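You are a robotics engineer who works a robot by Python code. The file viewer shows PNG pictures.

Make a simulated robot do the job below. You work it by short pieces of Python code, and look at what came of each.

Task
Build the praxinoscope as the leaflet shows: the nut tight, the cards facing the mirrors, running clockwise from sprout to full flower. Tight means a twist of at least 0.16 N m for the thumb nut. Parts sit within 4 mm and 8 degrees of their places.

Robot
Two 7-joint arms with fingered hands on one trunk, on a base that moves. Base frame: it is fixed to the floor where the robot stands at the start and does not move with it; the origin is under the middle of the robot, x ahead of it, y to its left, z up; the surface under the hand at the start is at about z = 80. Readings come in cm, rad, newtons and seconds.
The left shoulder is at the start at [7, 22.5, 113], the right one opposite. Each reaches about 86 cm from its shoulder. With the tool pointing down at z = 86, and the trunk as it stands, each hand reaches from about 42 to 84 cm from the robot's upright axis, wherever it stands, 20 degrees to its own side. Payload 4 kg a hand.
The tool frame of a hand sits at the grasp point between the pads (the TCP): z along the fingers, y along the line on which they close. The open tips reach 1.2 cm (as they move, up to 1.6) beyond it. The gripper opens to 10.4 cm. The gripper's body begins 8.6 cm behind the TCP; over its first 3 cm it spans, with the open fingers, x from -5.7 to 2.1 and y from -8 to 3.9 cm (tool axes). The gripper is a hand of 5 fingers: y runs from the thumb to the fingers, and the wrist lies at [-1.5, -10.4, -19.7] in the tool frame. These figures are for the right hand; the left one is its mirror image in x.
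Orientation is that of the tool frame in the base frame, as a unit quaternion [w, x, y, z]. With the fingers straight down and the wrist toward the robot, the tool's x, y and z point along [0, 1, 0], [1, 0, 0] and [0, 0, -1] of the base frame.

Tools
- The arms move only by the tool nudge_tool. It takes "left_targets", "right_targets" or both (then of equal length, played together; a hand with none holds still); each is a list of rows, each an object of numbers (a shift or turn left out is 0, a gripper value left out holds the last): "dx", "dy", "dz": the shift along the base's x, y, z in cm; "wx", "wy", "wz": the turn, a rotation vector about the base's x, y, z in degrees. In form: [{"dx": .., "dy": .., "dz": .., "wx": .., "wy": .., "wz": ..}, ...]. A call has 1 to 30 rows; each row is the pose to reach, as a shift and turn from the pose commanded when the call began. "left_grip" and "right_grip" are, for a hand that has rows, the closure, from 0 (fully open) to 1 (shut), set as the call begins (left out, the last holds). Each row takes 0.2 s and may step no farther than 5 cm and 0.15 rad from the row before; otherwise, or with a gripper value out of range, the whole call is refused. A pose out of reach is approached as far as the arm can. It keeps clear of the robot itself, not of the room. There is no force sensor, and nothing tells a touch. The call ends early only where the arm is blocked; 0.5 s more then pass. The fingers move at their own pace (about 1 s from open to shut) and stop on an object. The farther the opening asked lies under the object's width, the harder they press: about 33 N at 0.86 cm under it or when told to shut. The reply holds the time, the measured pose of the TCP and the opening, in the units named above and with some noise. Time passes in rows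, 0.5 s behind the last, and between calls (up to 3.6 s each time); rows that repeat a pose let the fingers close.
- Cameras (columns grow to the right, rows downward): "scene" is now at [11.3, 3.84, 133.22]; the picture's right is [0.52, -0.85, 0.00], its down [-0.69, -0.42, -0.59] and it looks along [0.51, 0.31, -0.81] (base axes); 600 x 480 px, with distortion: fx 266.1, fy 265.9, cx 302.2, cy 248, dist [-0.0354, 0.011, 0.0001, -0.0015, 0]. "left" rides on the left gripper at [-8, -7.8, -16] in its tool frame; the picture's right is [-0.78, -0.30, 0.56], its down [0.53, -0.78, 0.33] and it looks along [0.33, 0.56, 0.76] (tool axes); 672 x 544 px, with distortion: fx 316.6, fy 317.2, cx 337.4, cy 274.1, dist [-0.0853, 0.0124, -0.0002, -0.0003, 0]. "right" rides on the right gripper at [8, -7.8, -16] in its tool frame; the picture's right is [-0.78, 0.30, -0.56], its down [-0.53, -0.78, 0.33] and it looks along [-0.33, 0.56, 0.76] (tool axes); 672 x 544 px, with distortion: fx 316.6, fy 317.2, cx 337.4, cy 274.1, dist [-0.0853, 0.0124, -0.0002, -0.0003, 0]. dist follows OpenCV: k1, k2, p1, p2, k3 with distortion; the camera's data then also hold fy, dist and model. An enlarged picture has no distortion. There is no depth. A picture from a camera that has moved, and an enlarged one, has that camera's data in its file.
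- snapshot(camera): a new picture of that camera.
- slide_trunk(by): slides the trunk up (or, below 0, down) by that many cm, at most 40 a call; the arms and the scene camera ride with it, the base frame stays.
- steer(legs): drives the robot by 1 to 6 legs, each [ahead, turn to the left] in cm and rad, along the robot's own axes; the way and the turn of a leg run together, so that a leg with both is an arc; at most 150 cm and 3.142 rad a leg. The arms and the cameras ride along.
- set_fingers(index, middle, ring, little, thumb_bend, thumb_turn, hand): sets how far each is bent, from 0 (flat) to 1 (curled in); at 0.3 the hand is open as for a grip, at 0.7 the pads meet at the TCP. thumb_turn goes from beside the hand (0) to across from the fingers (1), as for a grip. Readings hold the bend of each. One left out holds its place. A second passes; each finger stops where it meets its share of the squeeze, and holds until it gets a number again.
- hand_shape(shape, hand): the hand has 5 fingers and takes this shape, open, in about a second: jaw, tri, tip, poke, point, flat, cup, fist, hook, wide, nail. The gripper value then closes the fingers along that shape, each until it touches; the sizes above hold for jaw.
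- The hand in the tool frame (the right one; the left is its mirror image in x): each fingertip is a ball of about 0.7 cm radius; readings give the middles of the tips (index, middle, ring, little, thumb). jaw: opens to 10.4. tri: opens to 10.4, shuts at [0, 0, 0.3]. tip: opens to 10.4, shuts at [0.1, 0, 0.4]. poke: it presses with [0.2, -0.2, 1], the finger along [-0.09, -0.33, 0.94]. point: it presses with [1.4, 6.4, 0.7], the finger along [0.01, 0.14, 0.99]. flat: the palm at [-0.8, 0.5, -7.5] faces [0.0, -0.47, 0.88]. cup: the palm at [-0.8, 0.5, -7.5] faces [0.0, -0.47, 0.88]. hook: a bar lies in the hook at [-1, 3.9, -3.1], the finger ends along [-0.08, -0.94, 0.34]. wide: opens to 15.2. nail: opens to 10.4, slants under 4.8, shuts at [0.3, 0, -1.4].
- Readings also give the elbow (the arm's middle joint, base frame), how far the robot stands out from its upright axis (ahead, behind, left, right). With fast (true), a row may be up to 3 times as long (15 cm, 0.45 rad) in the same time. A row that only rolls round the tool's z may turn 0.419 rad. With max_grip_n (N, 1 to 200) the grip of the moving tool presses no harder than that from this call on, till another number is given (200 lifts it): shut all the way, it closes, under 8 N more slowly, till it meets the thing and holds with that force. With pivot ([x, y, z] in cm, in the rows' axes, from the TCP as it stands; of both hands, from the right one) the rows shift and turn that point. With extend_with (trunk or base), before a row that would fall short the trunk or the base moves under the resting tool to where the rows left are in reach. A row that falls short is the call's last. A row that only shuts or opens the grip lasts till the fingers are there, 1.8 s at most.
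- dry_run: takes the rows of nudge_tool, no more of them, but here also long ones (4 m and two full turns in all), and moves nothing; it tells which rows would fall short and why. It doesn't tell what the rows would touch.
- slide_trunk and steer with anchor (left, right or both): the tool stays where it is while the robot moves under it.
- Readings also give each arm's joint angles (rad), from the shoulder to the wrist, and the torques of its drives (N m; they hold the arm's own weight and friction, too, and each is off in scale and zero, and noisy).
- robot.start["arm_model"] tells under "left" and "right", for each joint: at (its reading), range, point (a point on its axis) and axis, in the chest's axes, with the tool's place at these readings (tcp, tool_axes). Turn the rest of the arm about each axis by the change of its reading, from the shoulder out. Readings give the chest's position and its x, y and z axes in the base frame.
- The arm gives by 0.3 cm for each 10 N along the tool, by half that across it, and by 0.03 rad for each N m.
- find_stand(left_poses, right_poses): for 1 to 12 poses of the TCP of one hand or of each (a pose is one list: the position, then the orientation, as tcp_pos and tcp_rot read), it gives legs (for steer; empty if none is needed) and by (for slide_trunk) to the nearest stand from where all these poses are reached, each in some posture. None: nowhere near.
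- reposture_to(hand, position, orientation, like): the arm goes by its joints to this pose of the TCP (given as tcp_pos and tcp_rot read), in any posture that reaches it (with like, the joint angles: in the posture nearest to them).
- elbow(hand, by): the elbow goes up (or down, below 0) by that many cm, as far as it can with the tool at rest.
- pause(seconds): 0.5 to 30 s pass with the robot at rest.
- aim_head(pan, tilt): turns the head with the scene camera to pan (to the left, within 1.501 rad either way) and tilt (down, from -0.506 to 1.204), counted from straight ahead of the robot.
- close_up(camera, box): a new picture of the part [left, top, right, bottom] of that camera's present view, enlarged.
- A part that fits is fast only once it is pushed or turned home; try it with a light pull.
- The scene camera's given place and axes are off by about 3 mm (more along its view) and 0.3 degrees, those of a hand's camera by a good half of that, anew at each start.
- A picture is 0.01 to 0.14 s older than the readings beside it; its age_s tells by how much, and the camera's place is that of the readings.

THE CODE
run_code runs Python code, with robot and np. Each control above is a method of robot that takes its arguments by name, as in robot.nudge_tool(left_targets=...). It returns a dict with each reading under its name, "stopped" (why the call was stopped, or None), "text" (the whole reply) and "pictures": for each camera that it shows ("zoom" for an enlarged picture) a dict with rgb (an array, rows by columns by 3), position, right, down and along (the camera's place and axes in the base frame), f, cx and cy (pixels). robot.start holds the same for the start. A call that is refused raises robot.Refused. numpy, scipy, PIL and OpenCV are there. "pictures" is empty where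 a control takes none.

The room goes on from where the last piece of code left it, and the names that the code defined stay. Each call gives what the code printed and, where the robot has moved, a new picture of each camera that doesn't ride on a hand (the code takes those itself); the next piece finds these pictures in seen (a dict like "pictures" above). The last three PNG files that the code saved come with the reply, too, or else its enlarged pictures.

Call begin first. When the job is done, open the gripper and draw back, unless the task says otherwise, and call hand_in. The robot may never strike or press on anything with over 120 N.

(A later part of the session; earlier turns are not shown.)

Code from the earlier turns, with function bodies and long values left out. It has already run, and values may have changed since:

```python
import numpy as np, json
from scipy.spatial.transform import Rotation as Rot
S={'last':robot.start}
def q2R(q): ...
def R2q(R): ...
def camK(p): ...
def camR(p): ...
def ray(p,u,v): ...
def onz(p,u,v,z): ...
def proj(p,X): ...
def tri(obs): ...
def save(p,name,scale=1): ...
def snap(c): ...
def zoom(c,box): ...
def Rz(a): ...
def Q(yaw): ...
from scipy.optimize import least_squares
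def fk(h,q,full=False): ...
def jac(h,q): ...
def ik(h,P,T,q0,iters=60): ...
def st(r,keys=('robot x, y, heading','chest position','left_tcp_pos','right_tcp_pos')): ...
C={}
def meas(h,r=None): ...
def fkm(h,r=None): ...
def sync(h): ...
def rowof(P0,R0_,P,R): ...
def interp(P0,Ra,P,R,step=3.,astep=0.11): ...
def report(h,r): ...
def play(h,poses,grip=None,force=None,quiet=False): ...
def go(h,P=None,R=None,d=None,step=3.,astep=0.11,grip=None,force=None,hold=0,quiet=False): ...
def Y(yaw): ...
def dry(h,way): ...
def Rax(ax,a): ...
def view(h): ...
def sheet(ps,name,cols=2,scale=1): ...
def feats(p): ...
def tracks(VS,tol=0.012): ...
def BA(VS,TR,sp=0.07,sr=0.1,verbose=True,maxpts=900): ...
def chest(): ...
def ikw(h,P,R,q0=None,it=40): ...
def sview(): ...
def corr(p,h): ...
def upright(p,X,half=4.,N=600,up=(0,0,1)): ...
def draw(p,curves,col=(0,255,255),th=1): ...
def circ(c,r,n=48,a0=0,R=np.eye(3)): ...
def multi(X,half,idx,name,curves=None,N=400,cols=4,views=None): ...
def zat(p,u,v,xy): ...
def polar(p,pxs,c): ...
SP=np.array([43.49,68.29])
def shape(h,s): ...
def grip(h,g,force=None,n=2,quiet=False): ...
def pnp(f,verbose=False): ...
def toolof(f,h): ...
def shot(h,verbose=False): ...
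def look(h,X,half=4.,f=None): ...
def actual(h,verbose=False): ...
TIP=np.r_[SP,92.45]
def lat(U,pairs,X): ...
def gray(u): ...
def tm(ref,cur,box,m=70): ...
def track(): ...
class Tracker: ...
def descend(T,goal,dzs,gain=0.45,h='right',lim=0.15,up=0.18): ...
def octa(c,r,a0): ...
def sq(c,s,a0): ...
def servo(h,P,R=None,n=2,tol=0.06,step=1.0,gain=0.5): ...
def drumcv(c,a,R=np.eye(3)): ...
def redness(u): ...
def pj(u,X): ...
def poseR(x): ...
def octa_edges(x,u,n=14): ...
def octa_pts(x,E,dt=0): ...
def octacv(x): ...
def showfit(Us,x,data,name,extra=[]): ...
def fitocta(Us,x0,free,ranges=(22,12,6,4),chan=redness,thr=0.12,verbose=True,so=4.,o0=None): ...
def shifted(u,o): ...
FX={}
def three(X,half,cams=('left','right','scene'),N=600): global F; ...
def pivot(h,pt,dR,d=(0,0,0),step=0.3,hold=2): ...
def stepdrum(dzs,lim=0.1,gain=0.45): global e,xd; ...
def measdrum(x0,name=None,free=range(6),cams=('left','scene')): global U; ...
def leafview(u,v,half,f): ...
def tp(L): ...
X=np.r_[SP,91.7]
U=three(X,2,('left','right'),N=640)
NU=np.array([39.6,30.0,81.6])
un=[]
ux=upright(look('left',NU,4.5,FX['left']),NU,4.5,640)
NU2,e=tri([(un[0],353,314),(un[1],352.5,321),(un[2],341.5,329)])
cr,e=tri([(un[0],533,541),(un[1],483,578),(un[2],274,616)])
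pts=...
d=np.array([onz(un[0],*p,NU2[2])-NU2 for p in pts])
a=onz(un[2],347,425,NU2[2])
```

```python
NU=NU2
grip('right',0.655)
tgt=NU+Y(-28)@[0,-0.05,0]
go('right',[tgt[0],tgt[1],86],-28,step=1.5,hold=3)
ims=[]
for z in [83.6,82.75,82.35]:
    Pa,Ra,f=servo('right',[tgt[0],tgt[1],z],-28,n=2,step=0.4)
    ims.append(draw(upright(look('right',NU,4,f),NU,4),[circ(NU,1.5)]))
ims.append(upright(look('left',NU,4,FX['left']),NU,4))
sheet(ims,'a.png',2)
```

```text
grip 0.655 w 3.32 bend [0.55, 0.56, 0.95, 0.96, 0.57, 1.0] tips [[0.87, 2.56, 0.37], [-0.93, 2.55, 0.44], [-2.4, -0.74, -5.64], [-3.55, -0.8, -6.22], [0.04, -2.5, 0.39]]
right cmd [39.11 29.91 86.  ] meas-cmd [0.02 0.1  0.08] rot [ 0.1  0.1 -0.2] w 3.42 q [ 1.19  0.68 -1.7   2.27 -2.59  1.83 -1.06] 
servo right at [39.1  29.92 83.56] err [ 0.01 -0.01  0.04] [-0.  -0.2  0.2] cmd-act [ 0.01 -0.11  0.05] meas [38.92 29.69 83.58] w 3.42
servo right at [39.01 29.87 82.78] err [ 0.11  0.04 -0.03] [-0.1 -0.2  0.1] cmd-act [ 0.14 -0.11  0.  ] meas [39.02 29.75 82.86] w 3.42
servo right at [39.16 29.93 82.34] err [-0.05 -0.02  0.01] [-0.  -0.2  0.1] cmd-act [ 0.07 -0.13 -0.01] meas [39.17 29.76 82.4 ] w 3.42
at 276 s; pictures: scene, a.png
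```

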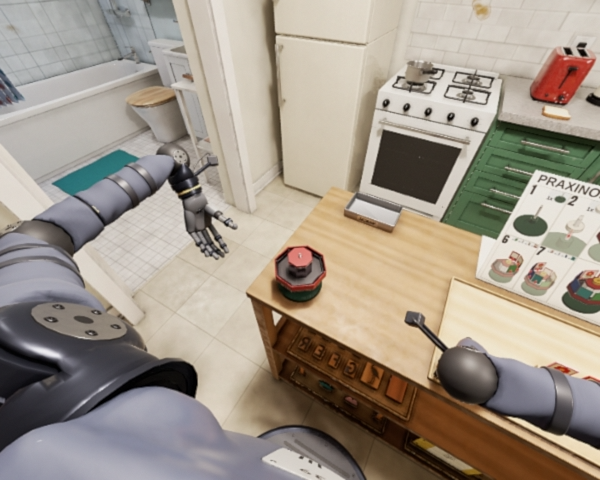

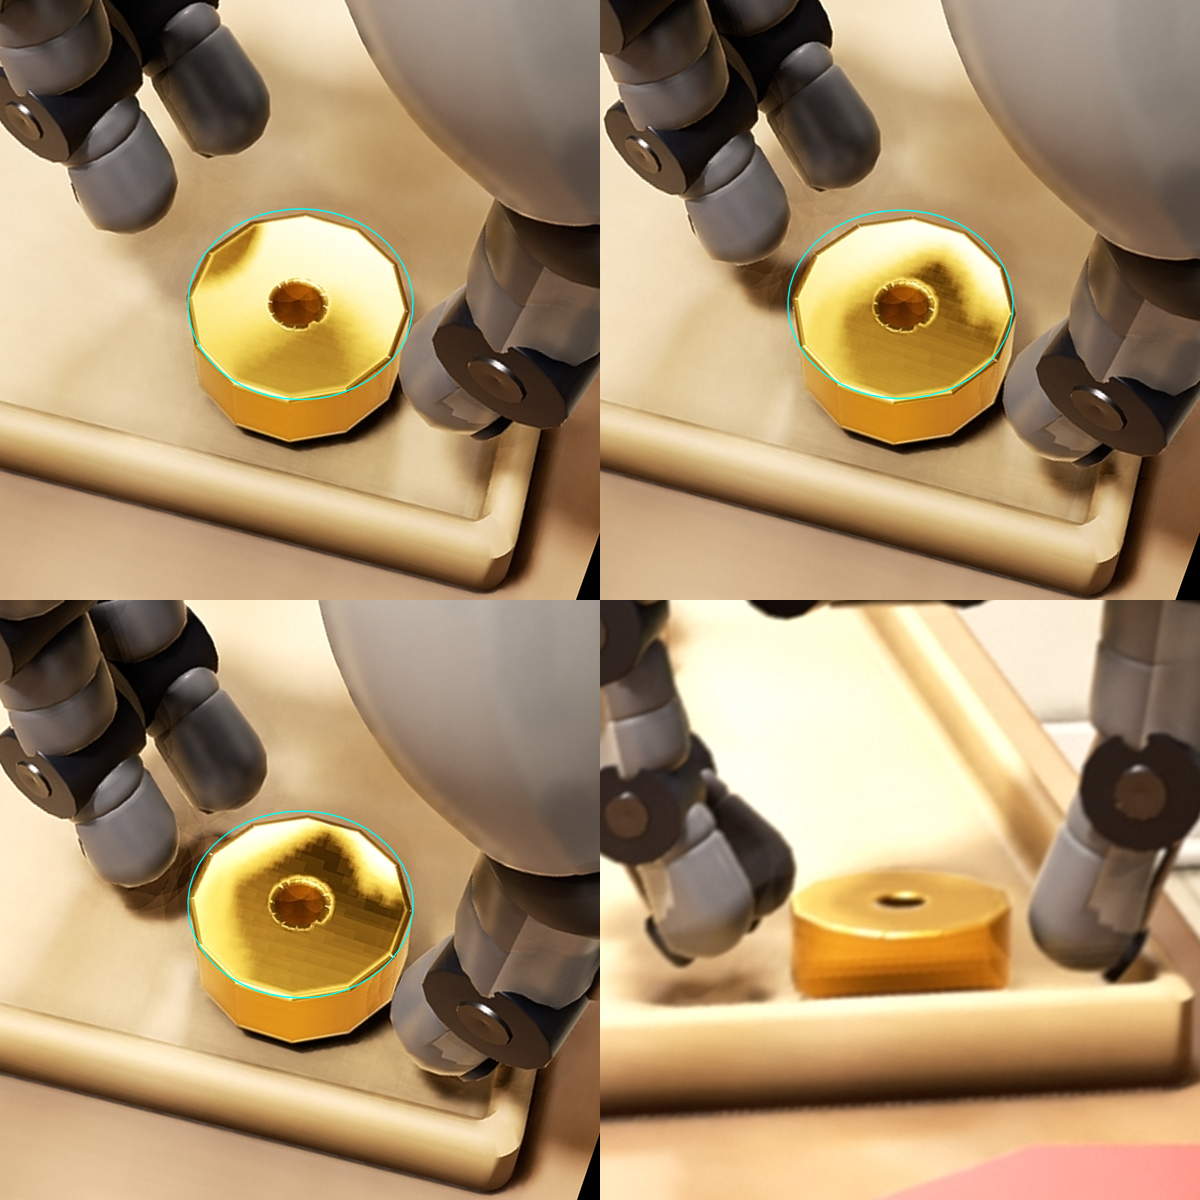

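```python
go('right',d=Y(-28)@[0,0.15,0]+[0,0,-0.3],hold=2)
u0=upright(look('left',NU,4,FX['left']),NU,4)
grip('right',1.0,force=7,n=6)
Pa,Ra,f=actual('right');print(Pa)
u1=upright(look('left',NU,4,FX['left']),NU,4)
go('right',d=[0.3,-0.3,3],step=0.5,hold=2)
Pa,Ra,f=actual('right');print(Pa,S['last']['right_fingertips'])
X=Pa-[0,0,.3];u2=upright(look('left',X,4,FX['left']),X,4);u3=upright(look('right',X,4,f),X,4)
sheet([u0,u1,u2,u3],'a.png',2)
```

```text
right cmd [39.36 29.73 82.03] meas-cmd [-0.12 -0.03 -0.04] rot [-0.1  0.1 -0.2] w 3.42 q [ 1.24  0.65 -1.88  2.19 -2.62  1.7  -0.96] 
grip 1.0 w 1.98 bend [0.63, 0.64, 1.0, 1.0, 0.59, 1.0] tips [[0.88, 1.61, 0.41], [-0.91, 1.48, 0.41], [-2.47, -0.61, -6.2], [-3.61, -0.79, -6.83], [-0.07, -2.17, 0.35]]
[39.248 29.891 82.019]
right cmd [39.66 29.43 85.03] meas-cmd [-0.13 -0.12  0.14] rot [ 0.1  0.1 -0.2] w 1.97 q [ 1.3   0.68 -1.83  2.24 -2.55  1.74 -0.99] 
[39.731 29.506 85.163] [[0.88, 1.61, 0.41], [-0.85, 1.43, 0.4], [-2.49, -0.48, -6.46], [-3.75, -0.66, -7.03], [0.01, -2.26, 0.3]]
at 280 s; pictures: scene, a.png
```

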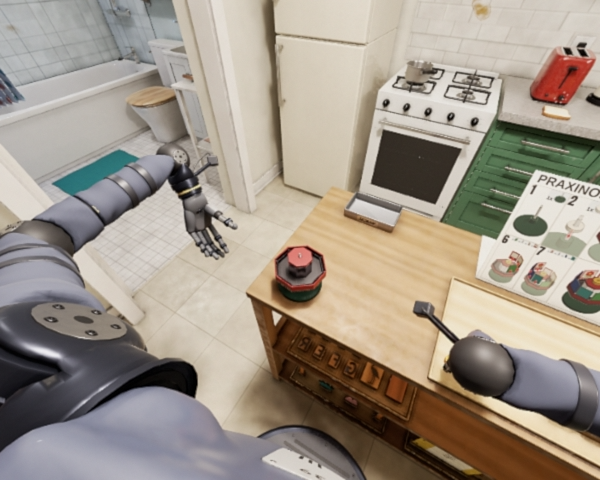

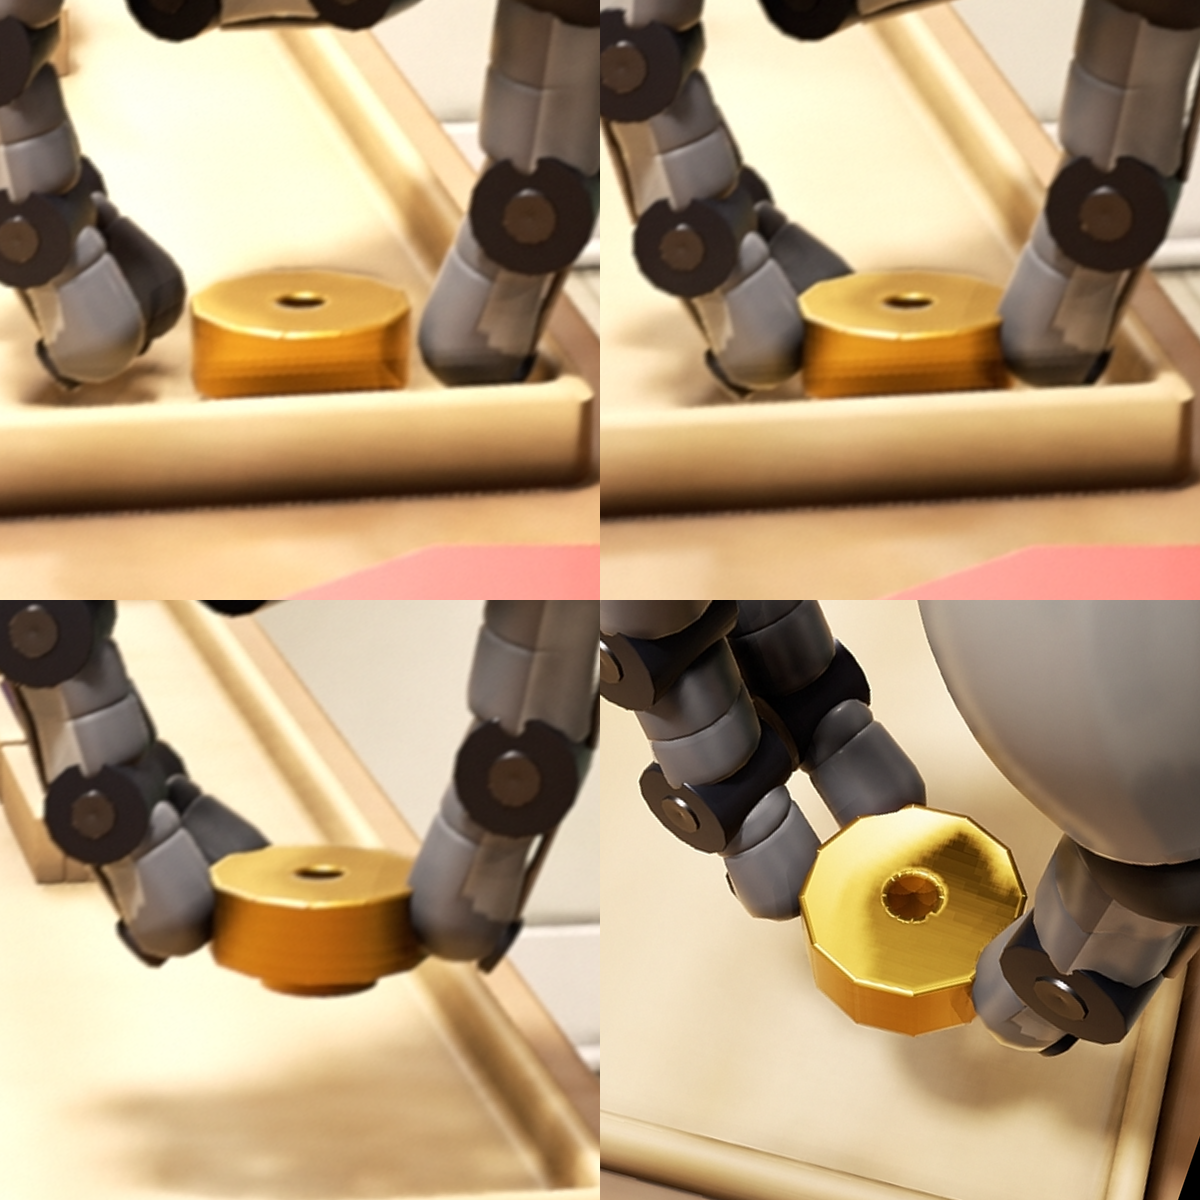

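```python
go('right',[41,32,99],-10,step=2,quiet=True)
go('right',[43,60,99],20,step=2.5,quiet=True)
t=np.r_[SP,94.5]+Y(20)@[0,0.3,0]+[0.05,0,0]
go('right',t,20,step=1.2,hold=3)
X=np.r_[SP,93.2];U=three(X,2.6,N=640)
sheet([draw(u,[[TIP+[0,0,3],TIP]]) for u in U],'a.png',3)
```

```text
right cmd [43.82 68.39 94.5 ] meas-cmd [-0.11  0.11 -0.08] rot [ 0.   0.  -0.2] w 2.0 q [ 1.46 -0.26 -1.62  1.38 -2.31  1.39 -1.75]
at 288 s; pictures: scene, a.png
```

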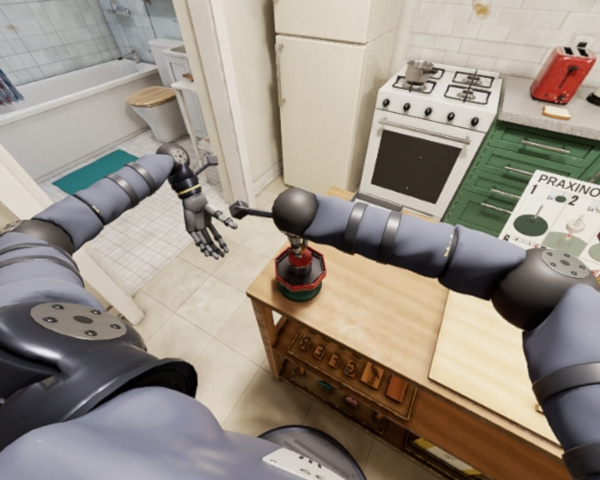

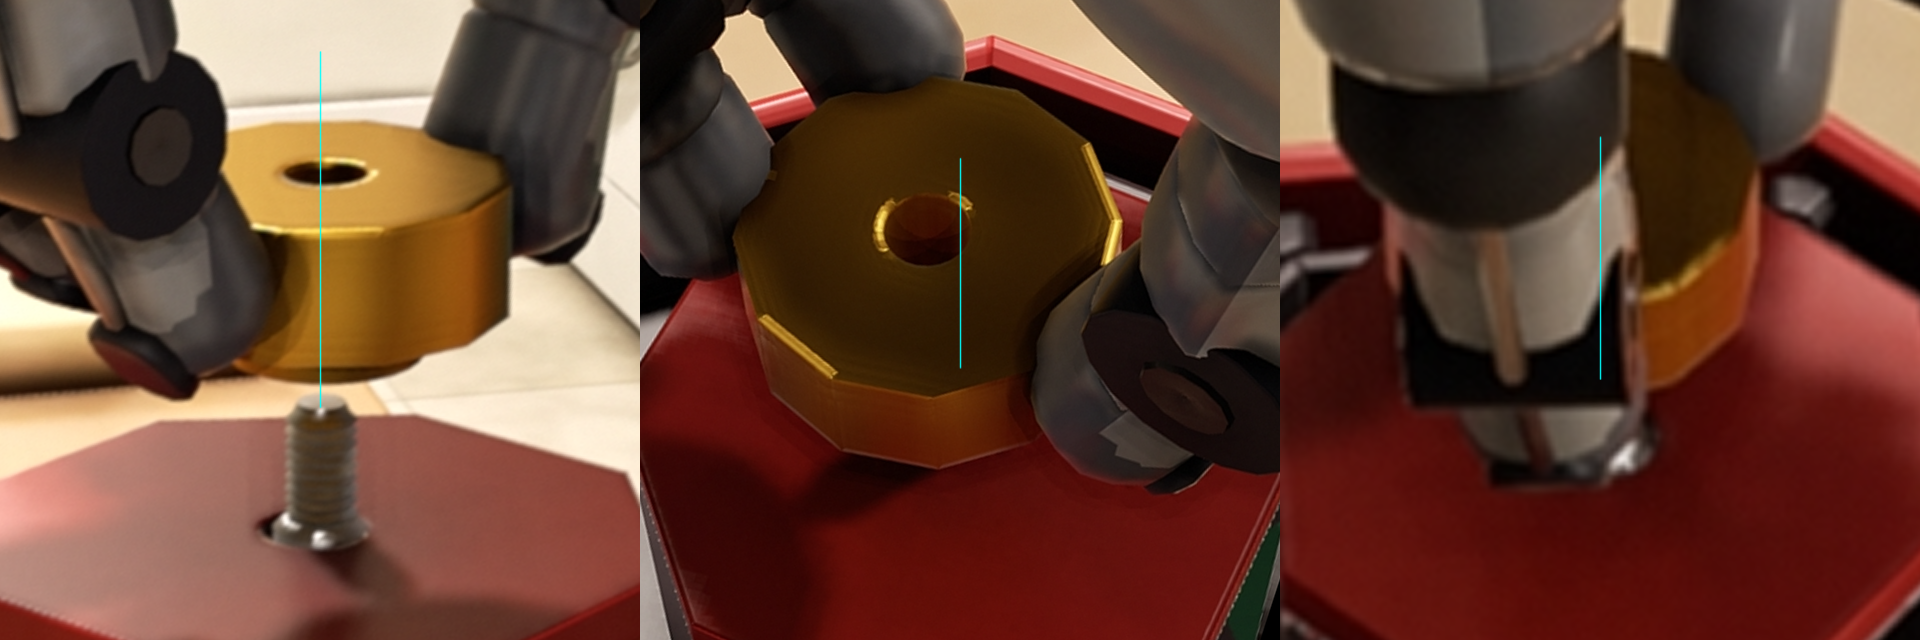

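```python
ur=upright(look('right',np.r_[SP,94.2],2.2,F['right']),np.r_[SP,94.2],2.2,900)
ur['rgb']=np.clip(255*(ur['rgb']/255.)**0.6,0,255).astype(np.uint8)
ul=upright(look('left',np.r_[SP,93.8],2.2,F['left']),np.r_[SP,93.8],2.2,900)
sheet([ul,ur],'a.png')
```

```text
at 288 s; pictures: a.png
```

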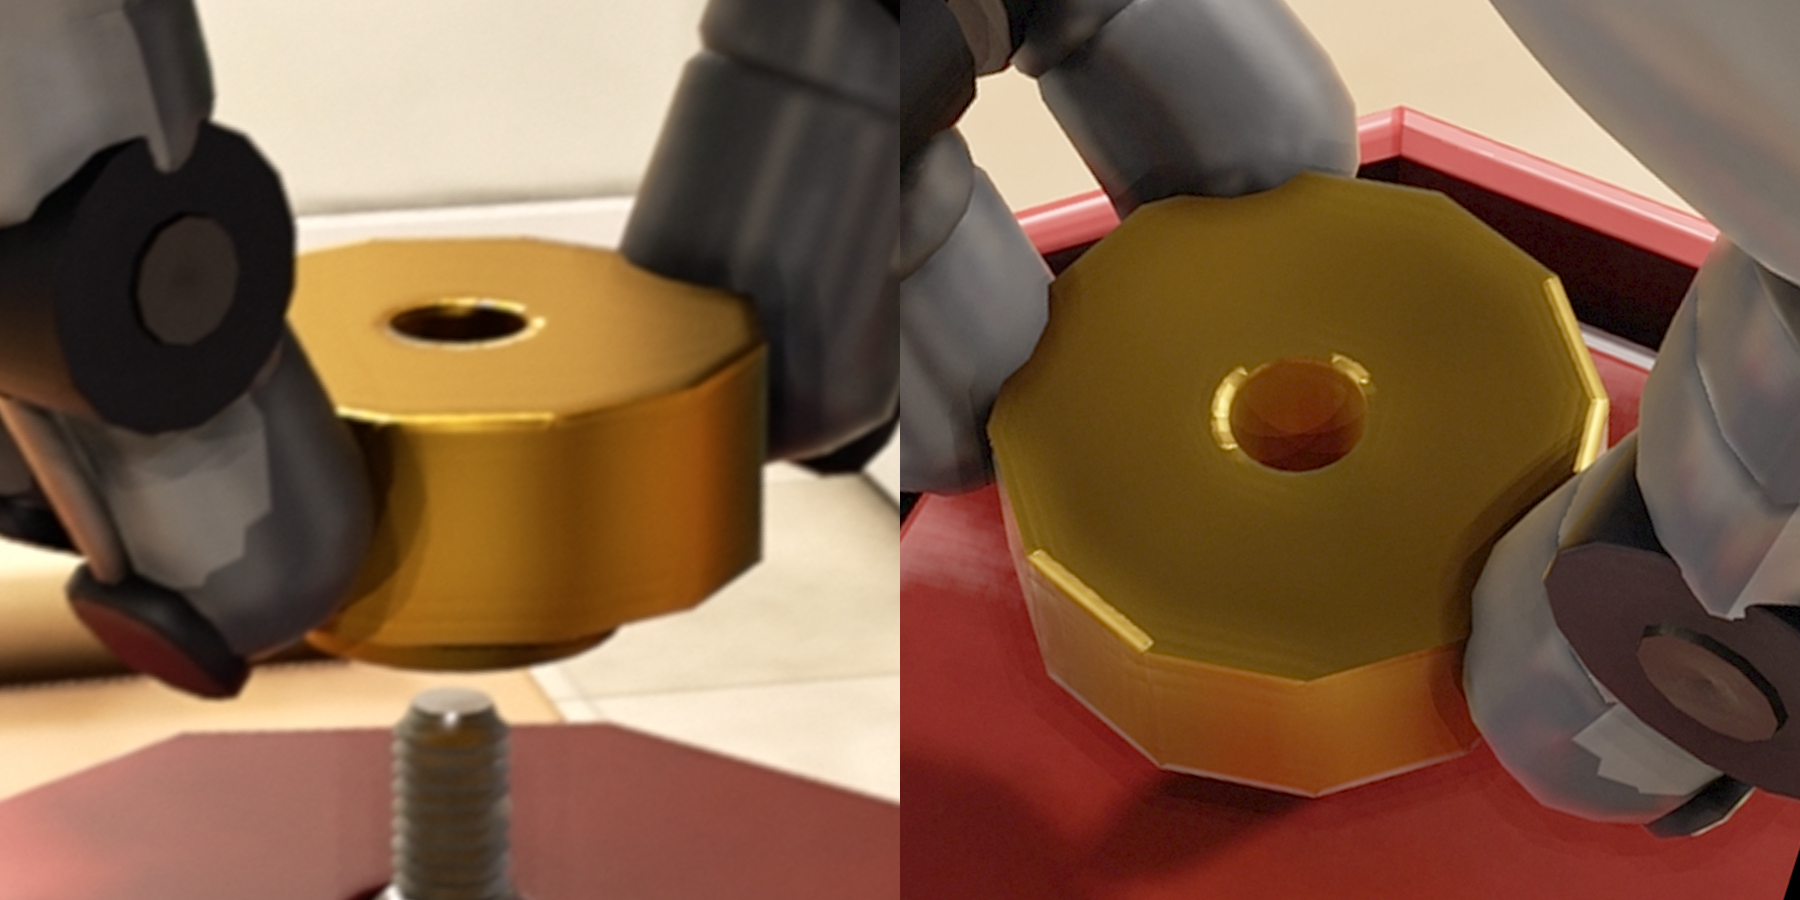

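```python
# right view: corners counter-clockwise seen from above
topR={0:(407,682),3:(709,402),4:(657,277),5:(542,190),9:(88,428),10:(128,561),11:(247,654)}
botR={0:(415,797),10:(150,679),11:(263,768),1:(572,752)}
def nutpt(x,k,top):
    a=np.radians(x[5]+30*k); return x[:3]+poseR(np.r_[x[:5],0])@[x[6]*np.cos(a),x[6]*np.sin(a),0 if top else -x[7]]
c0=tri([(ul,459,323),(ur,398,414)])[0]; d=onz(ur,407,682,c0[2])-c0; a0=np.degrees(np.arctan2(d[1],d[0])); print(c0,a0)
x0=np.r_[c0,0,0,a0,1.5,1.05]
def near(u,px,top): return int(np.argmin([np.linalg.norm(pj(u,nutpt(x0,k,top))[0]-px) for k in range(12)]))
obs=[(ur,k,True,v) for k,v in topR.items()]+[(ur,k,False,v) for k,v in botR.items()]
obs+=[(ul,near(ul,v,True),True,v) for v in [(552,421),(702,391),(766,345),(522,237),(376,239)]]+[(ul,near(ul,v,False),False,v) for v in [(694,608),(763,558)]]
def res(x): return np.concatenate([pj(u,nutpt(x,k,t))[0]-v+(x[8:10] if u is ul else 0) for u,k,t,v in obs]+[x[8:10]/10])
s=least_squares(res,np.r_[x0,0,0],loss='soft_l1',f_scale=3); xn=s.x; print(np.round(xn,2),np.round(s.fun,0))
Pa,Ra=toolof(F['right'],'right'); Rn=poseR(np.r_[xn[:5],0]); print('tool',Pa,Rot.from_matrix(Ra@Y(20).T).as_rotvec(degrees=True),'nut top in tool',Ra.T@(xn[:3]-Pa),'axis in tool',Ra.T@Rn[:,2])
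nutT=Ra.T@(xn[:3]-Pa); nutA=Ra.T@Rn[:,2]
print('bottom',xn[:3]-Rn[:,2]*1.5)
```

```text
[43.543 68.543 94.546] 153.54888476058613
[ 43.57  68.53  94.56  -1.79   0.9  153.59   1.5    1.08  15.49  11.8 ] [ 1.  2.  0. -2.  1. -1. -1.  3.  0.  2.  0. -1. -2.  0.  2. -0.  1. -3. -1. -0. -2.  1.  3. -1. -7. -0. -0.  0.  4. -0. -4.  0. -0.  0.  1.  0.  2.
  1.]
tool [43.785 68.505 94.484] [-0.076 -0.064 -0.267] nut top in tool [ 0.09  -0.191 -0.077] axis in tool [ 0.022  0.026 -0.999]
bottom [43.551 68.479 93.062]
at 288 s; pictures: none, as the robot has not moved
```

```python
def align(a,b):
    ax=np.cross(a,b); s=np.linalg.norm(ax); return np.eye(3) if s<1e-9 else Rot.from_rotvec(ax/s*np.arctan2(s,a@b)).as_matrix()
nutB=nutT-1.5*nutA+Ra.T@(0.075*ul['right'])
def nutpose(yaw,zb,xy=None):
    R=align(Y(yaw)@nutA,np.array([0,0,1.]))@Y(yaw); return np.r_[SP if xy is None else xy,zb]-R@nutB,R
P,R=nutpose(48,92.9); cm=C['right'][0]-Pa; print(cm)
go('right',P+cm*0.7,R,step=0.5,astep=0.07,hold=3)
def nutview(name='a.png',z=93):
    global U
    X=np.r_[SP,z];U=three(X,3.2,N=640)
    Pa,Ra=toolof(F['right'],'right'); b=Pa+Ra@nutB; print('nut bottom by right cam',np.round(b-np.r_[SP,0],2))
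    Rn=align(np.array([0,0,1.]),Ra@nutA)
    sheet([draw(u,[[TIP+[0,0,3],TIP],circ(b+1.5*Rn[:,2],1.48,R=Rn),circ(b+1.5*Rn[:,2],.35,R=Rn)]) for u in U],name,3); return b
nutview()
```

```text
[ 0.037 -0.112  0.016]
right cmd [43.78 68.31 94.34] meas-cmd [-0.03  0.1   0.01] rot [ 0.2 -0.1 -0.3] w 1.99 q [ 1.45 -0.12 -1.62  1.46 -2.19  1.04 -2.22] 
nut bottom by right cam [-0.06  0.1  92.76]
at 290 s; pictures: scene, a.png
```

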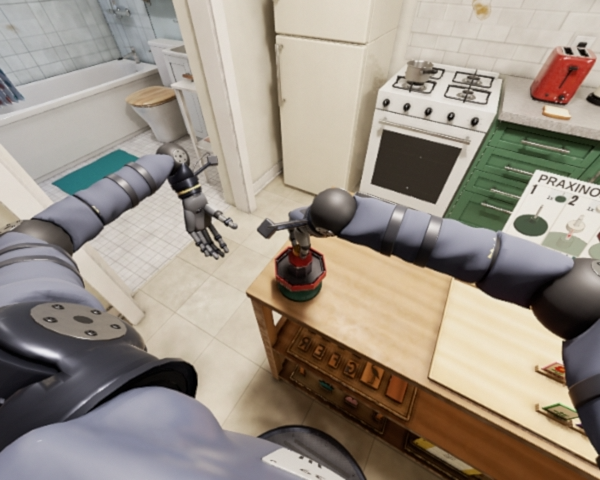

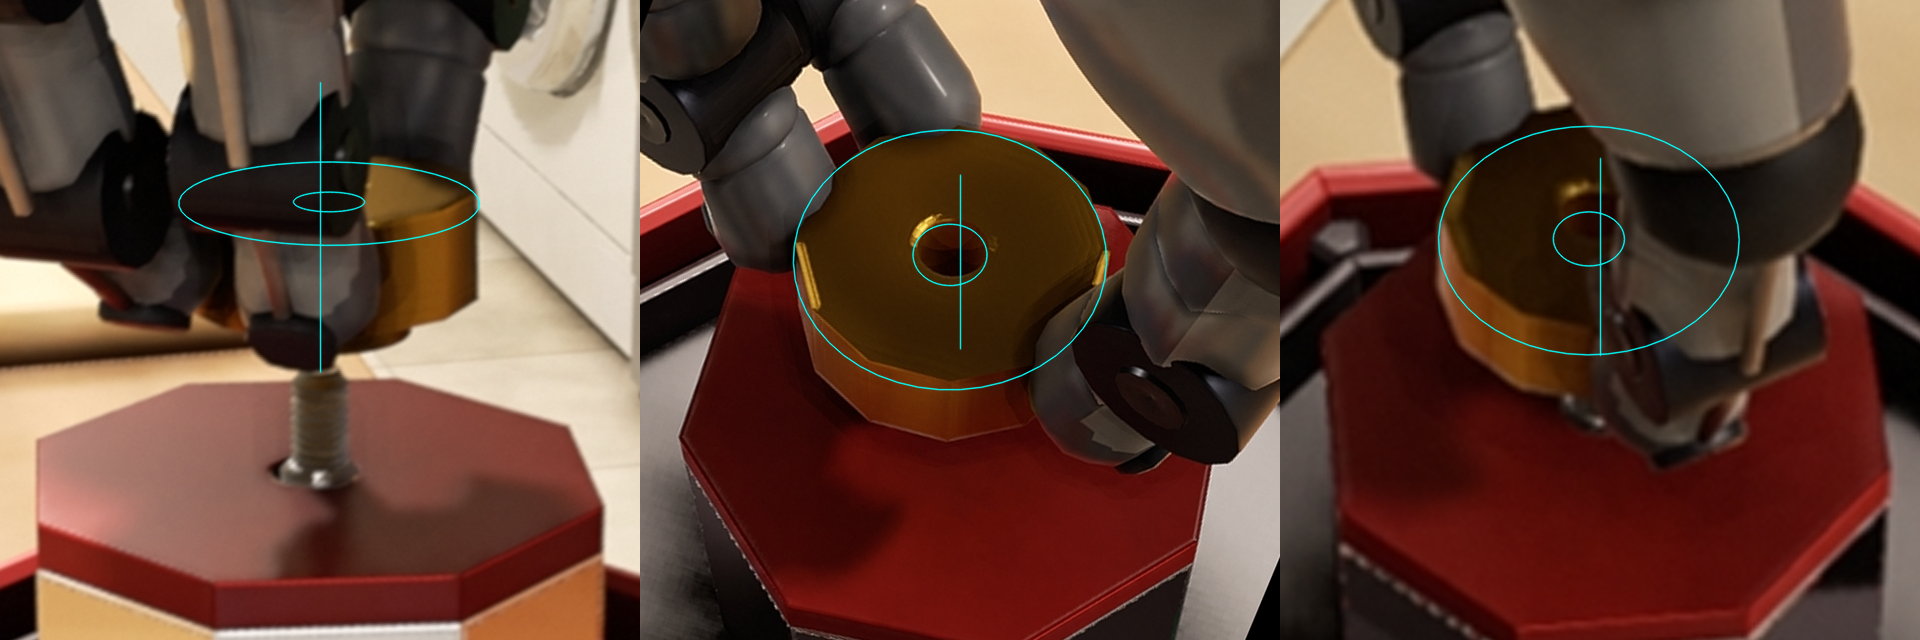

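```python
go('right',d=[0.045,-0.06,-0.2],hold=3)
b=nutview()
```

```text
right cmd [43.83 68.25 94.14] meas-cmd [-0.11  0.07  0.07] rot [ 0.2 -0.1 -0.3] w 1.99 q [ 1.45 -0.11 -1.62  1.47 -2.19  1.04 -2.22] 
nut bottom by right cam [ 0.05 -0.11 92.72]
at 291 s; pictures: scene, a.png
```

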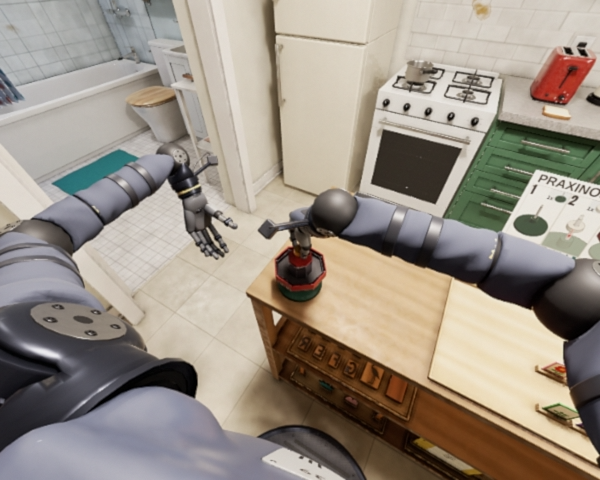

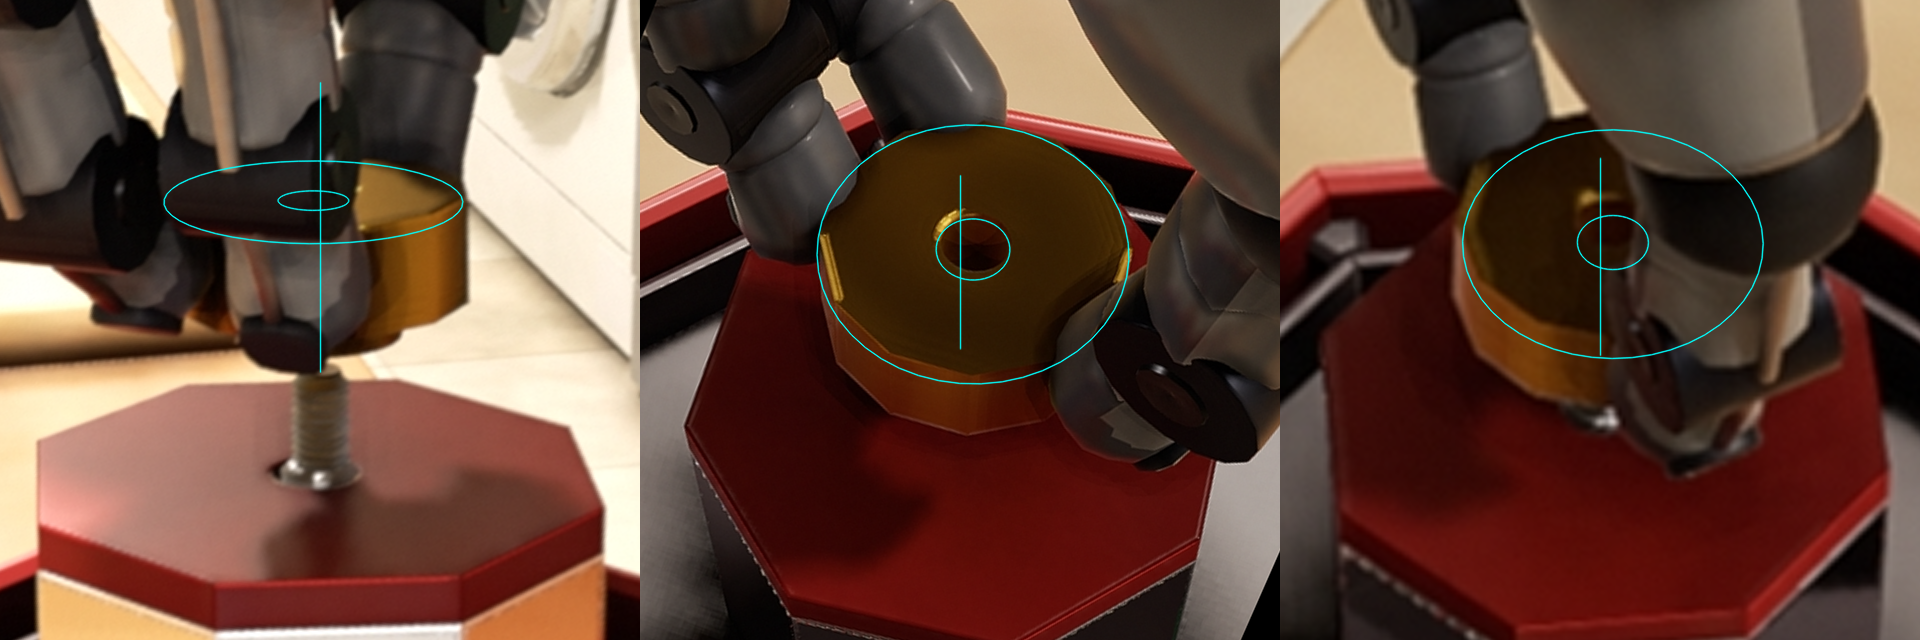

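```python
X0=np.r_[SP,93.6]
U0={h:upright(look(h,X0,3.2,FX[h]),X0,3.2) for h in ['left','scene']}
T=Tracker(X0,3.2,FX,U0,{'left':(330,210,450,370),'scene':(150,200,330,400)})
descend(T,[0.0,0.02],[-0.2,-0.2,-0.15,-0.15,-0.15],gain=0.3,up=0.11)
b=nutview(); print(S['last']['right_fingertips'])
```

```text
d [ 0.    0.01 -0.2 ] D [ 0.03  0.02 -0.14] miss [0.03 0.02 0.06] lat err [0.03 0.  ] [0.98, 0.99] tq [15.82, -0.85, 8.19, 0.5]
d [-0.01 -0.   -0.2 ] D [ 0.02 -0.04 -0.37] miss [ 0.   -0.06 -0.02] lat err [ 0.02 -0.06] [0.97, 0.97] tq [16.25, 0.28, 8.2, 0.8]
d [-0.01  0.02 -0.15] D [ 0.03 -0.01 -0.57] miss [ 0.02  0.01 -0.05] lat err [ 0.03 -0.03] [0.95, 0.95] tq [16.01, -0.46, 8.13, 0.48]
d [-0.01  0.01 -0.15] D [ 0.04  0.05 -0.76] miss [ 0.02  0.06 -0.04] lat err [0.04 0.03] [0.84, 0.88] tq [16.63, -0.42, 8.47, 0.7]
d [-0.01 -0.01 -0.15] D [ 0.    0.08 -0.89] miss [-0.03  0.04  0.01] lat err [0.   0.06] [0.74, 0.72] tq [14.96, -0.29, 7.6, 1.07]
nut bottom by right cam [-0.06  0.02 91.75]
[[0.97, 1.58, 0.48], [-0.92, 1.44, 0.42], [-2.49, -0.48, -6.46], [-3.75, -0.66, -7.03], [0.02, -2.12, 0.33]]
at 294 s; pictures: scene, a.png
```

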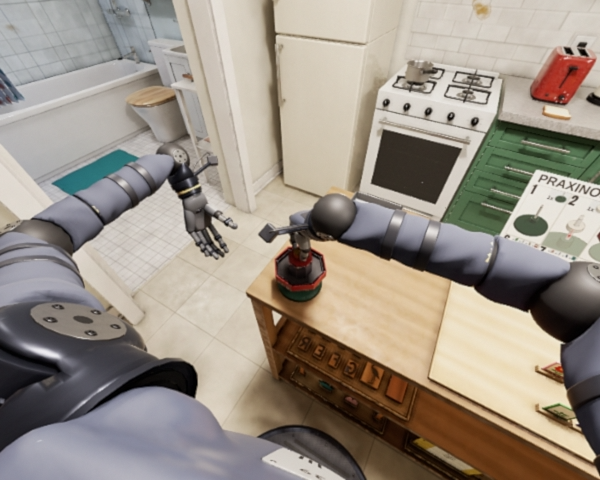

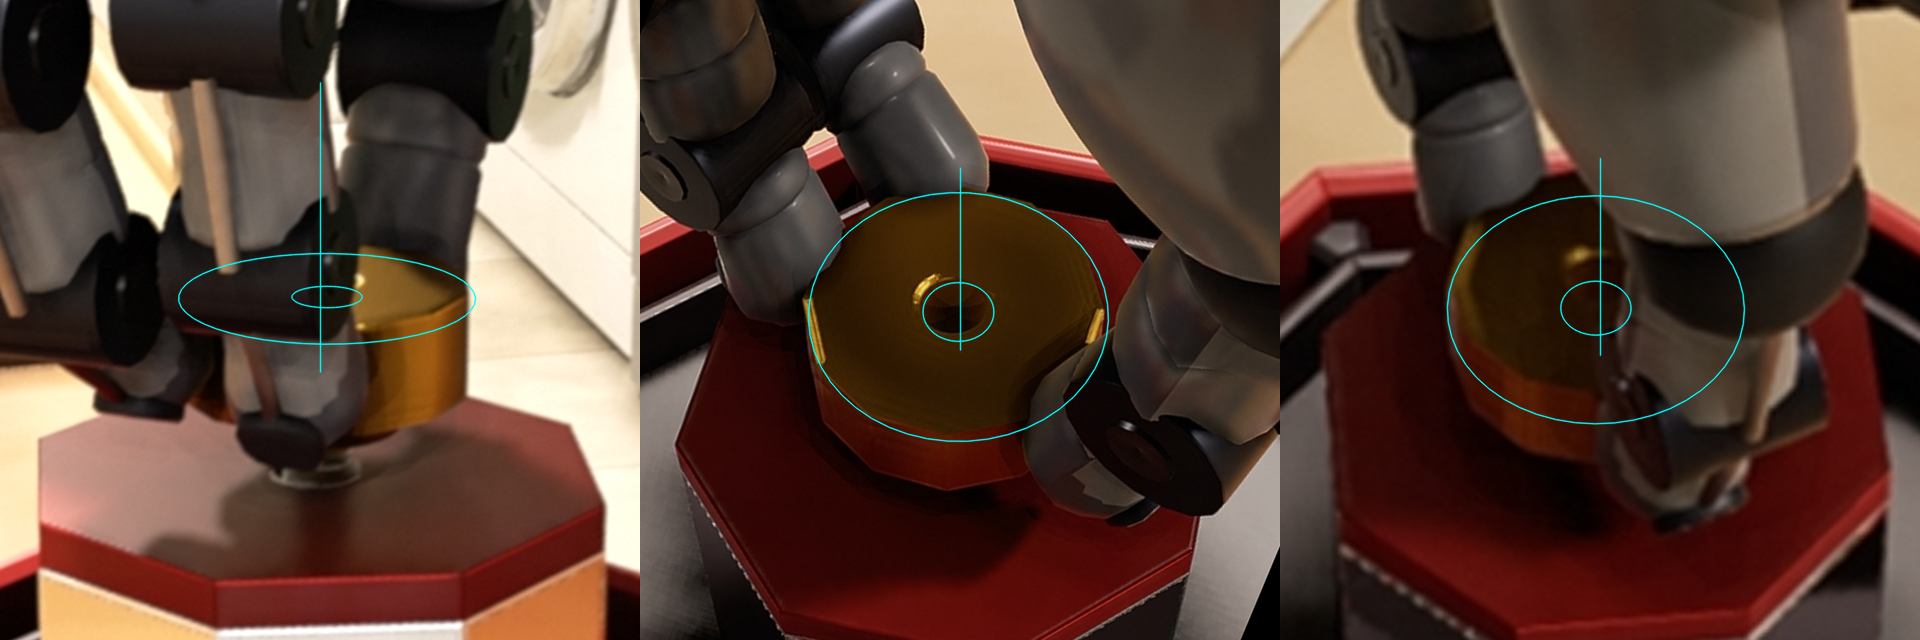

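```python
X0=np.r_[SP,92.7]
U0={h:upright(look(h,X0,3.2,FX[h]),X0,3.2) for h in ['left','scene']}
T=Tracker(X0,3.2,FX,U0,{'left':(350,230,450,350),'scene':(150,200,330,400)})
descend(T,[0.0,-0.03],[-0.12,-0.12,-0.12],gain=0.3,up=0.08)
b=nutview(); print(S['last']['right_fingertips'])
```

```text
d [ 0.   -0.01 -0.12] D [ 0.    0.02 -0.01] miss [0.   0.03 0.11] lat err [0.   0.05] [1.0, 0.97] tq [14.46, -1.23, 6.86, 1.16]
held up?
nut bottom by right cam [-0.1  -0.05 91.7 ]
[[0.97, 1.58, 0.48], [-0.9, 1.48, 0.36], [-2.49, -0.48, -6.46], [-3.75, -0.66, -7.03], [0.02, -2.12, 0.33]]
at 294 s; pictures: scene, a.png
```

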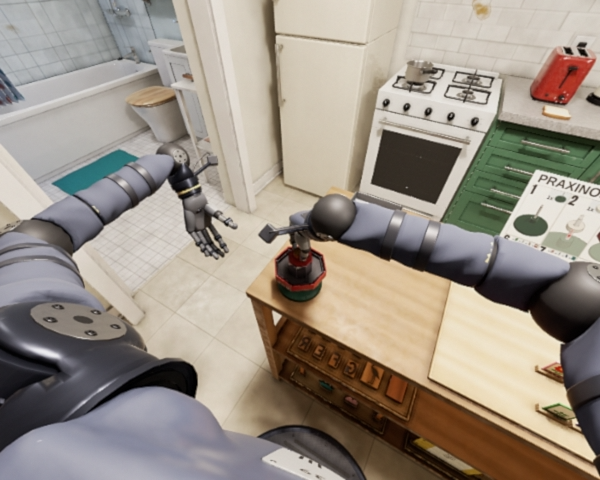

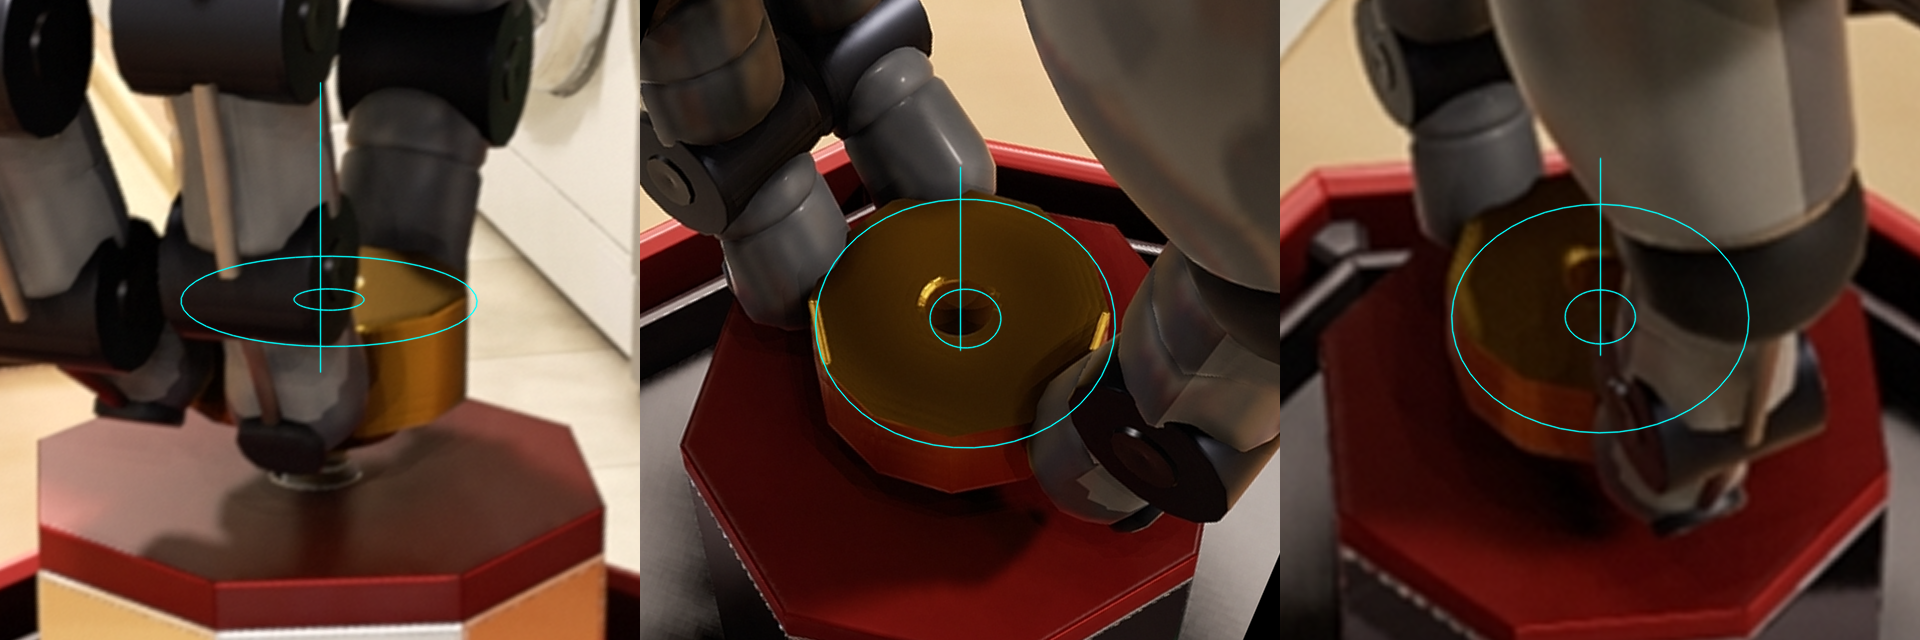

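```python
def turn(h,piv,deg,dz=0,astep=5,grip=None,force=None,hold=1,pre=0):
    P,R=C[h]; n=int(np.ceil(abs(deg)/astep)); piv=np.array([piv[0],piv[1],0]); ps=[(P,R)]*pre
    for k in range(1,n+1):
        A=Rz(deg*k/n); ps.append((piv+A@(P-piv)+[0,0,dz*k/n],A@R))
    return play(h,ps+[ps[-1]]*hold,grip=grip,force=force,quiet=True)
PV=C['right'][0]+C['right'][1]@nutB; print(PV)
def at(deg): return (PV*[1,1,0]+Rz(deg)@(C['right'][0]-PV*[1,1,0]),Rz(deg)@C['right'][1])
dry('right',[at(-20),at(-38),at(-43),at(-48)]); dry('right',[at(15),at(20),at(25),at(30)])
turn('right',PV,-36,dz=-0.01,astep=4); report('right',S['last'])
b=nutview()
```

```text
[43.523 68.164 91.741]
every row is in reach
right fingertips at the last pose, as now bent (base frame): [[45.3, 68.9, 92.7], [45.2, 67.1, 92.8], [43.0, 65.4, 99.6], [42.9, 64.2, 100.1], [41.6, 68.0, 92.8]]
every row is in reach
right fingertips at the last pose, as now bent (base frame): [[43.0, 70.1, 92.7], [44.8, 69.6, 92.8], [46.0, 67.2, 99.6], [47.2, 66.8, 100.1], [43.2, 66.3, 92.8]]
right cmd [43.8  68.09 93.16] meas-cmd [-0.02  0.1   0.04] rot [-0.1 -0.  -0.1] w 1.96 q [ 1.41 -0.27 -1.64  1.39 -2.4   1.46 -1.6 ] 
nut bottom by right cam [-0.02 -0.04 91.86]
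at 297 s; pictures: scene, a.png
```

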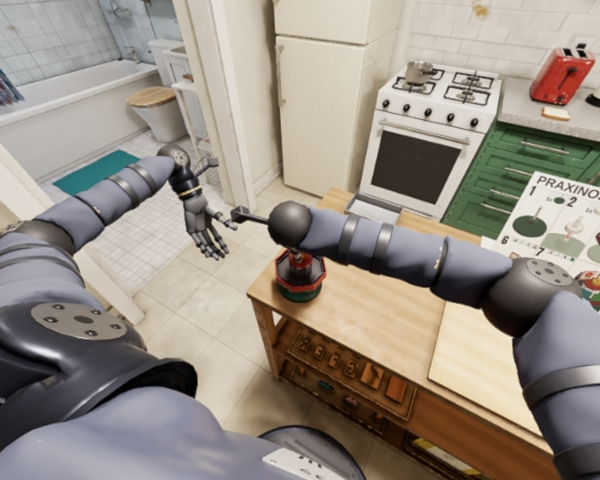

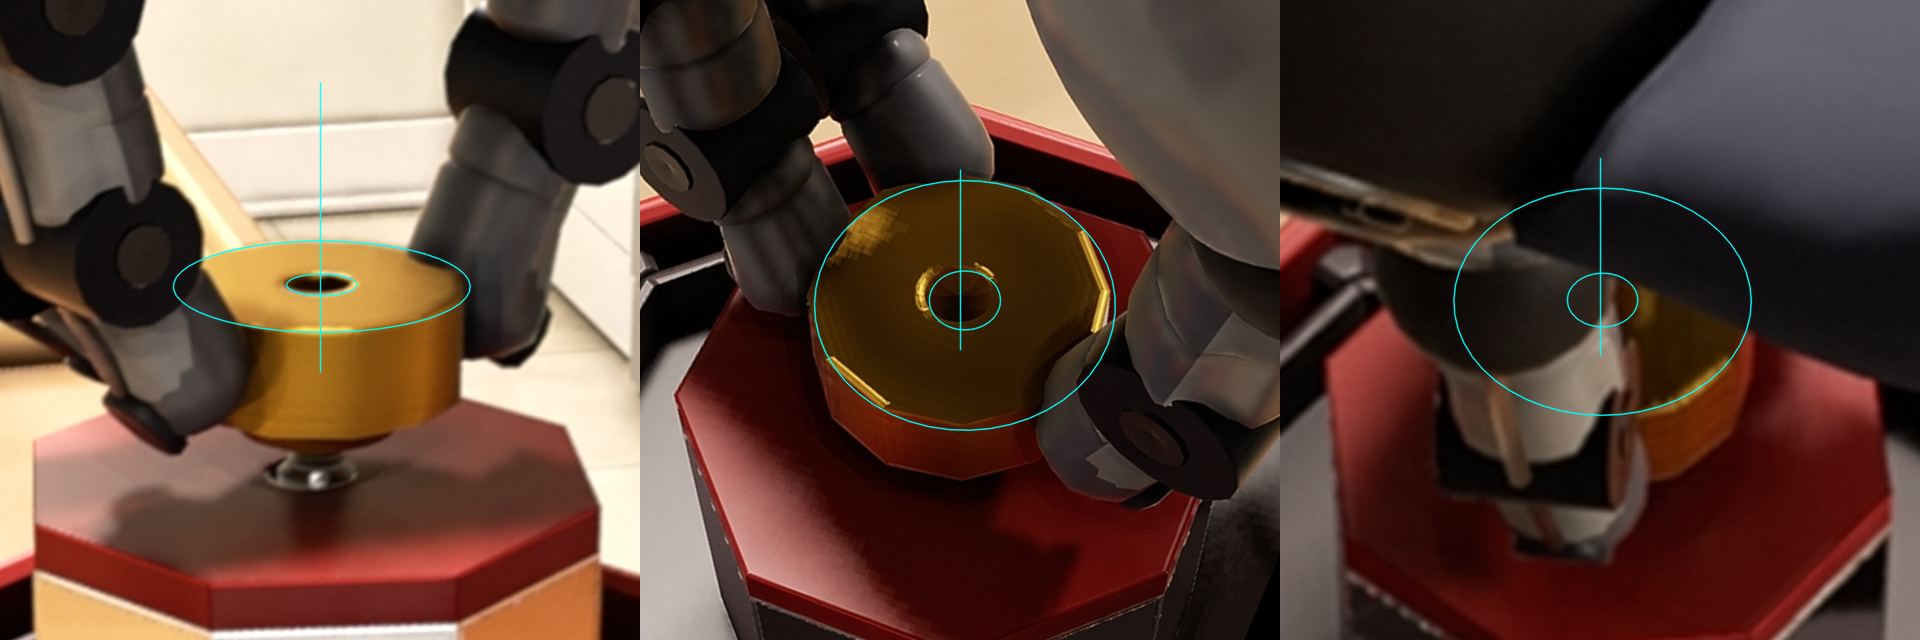

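```python
XN=np.r_[SP,92.2]
def lview(): return upright(look('left',XN,3.2,FX['left']),XN,3.2)
grip('right',0.6,n=3,quiet=True)
turn('right',PV,-7); yawn=5
L0=lview(); save(L0,'b.png')
def nutz(L):
    a=tm(L0,L,(240,170,360,215),60); b=tm(L0,L,(380,400,590,540),25)
    return 'nut dx %.3f dz %.3f (%.2f) lid dx %.3f dz %.3f (%.2f)'%(a[0]/93.75,-a[1]/93.75/0.945,a[2],b[0]/93.75,-b[1]/93.75/0.945,b[2])
NS=0
def stroke(force=7,deg=65,dz=-0.018,press=0.0):
    global NS
    turn('right',PV,deg,astep=6)
    grip('right',1.0,force=force,n=5,quiet=True); w=S['last']['right_grip_width']
    turn('right',PV,-deg,dz=dz,astep=5); r=S['last']
    w_=Rot.from_matrix(meas('right')[1]@C['right'][1].T).as_rotvec(degrees=True); tq=r['right_joint torques']
    grip('right',0.6,n=3,quiet=True); NS+=1
    L=lview(); print(NS,nutz(L),'w',w,'rot',np.round(w_,1),'tq',tq[4:],'z %.2f'%C['right'][0][2]); return L
Ls=[stroke() for k in range(4)]
sheet([L0,Ls[1],Ls[3]],'a.png',3)
```

```text
1 nut dx 0.018 dz -0.027 (0.98) lid dx 0.020 dz -0.015 (1.00) w 2.45 rot [ 0.1 -0.   0.1] tq [-1.17, -0.29, 0.16] z 93.14
2 nut dx 0.017 dz -0.041 (0.99) lid dx 0.019 dz -0.015 (1.00) w 2.4 rot [-0.  -0.2 -0.1] tq [-1.23, -0.24, 0.18] z 93.12
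3 nut dx 0.017 dz -0.055 (0.99) lid dx 0.016 dz -0.019 (1.00) w 2.41 rot [ 0.  -0.3 -0.1] tq [-1.26, -0.18, 0.19] z 93.10
4 nut dx 0.009 dz -0.070 (0.98) lid dx 0.010 dz -0.020 (1.00) w 2.35 rot [ 0.  -0.3  0. ] tq [-1.28, -0.19, 0.14] z 93.09
at 337 s; pictures: scene, b.png, a.png
```

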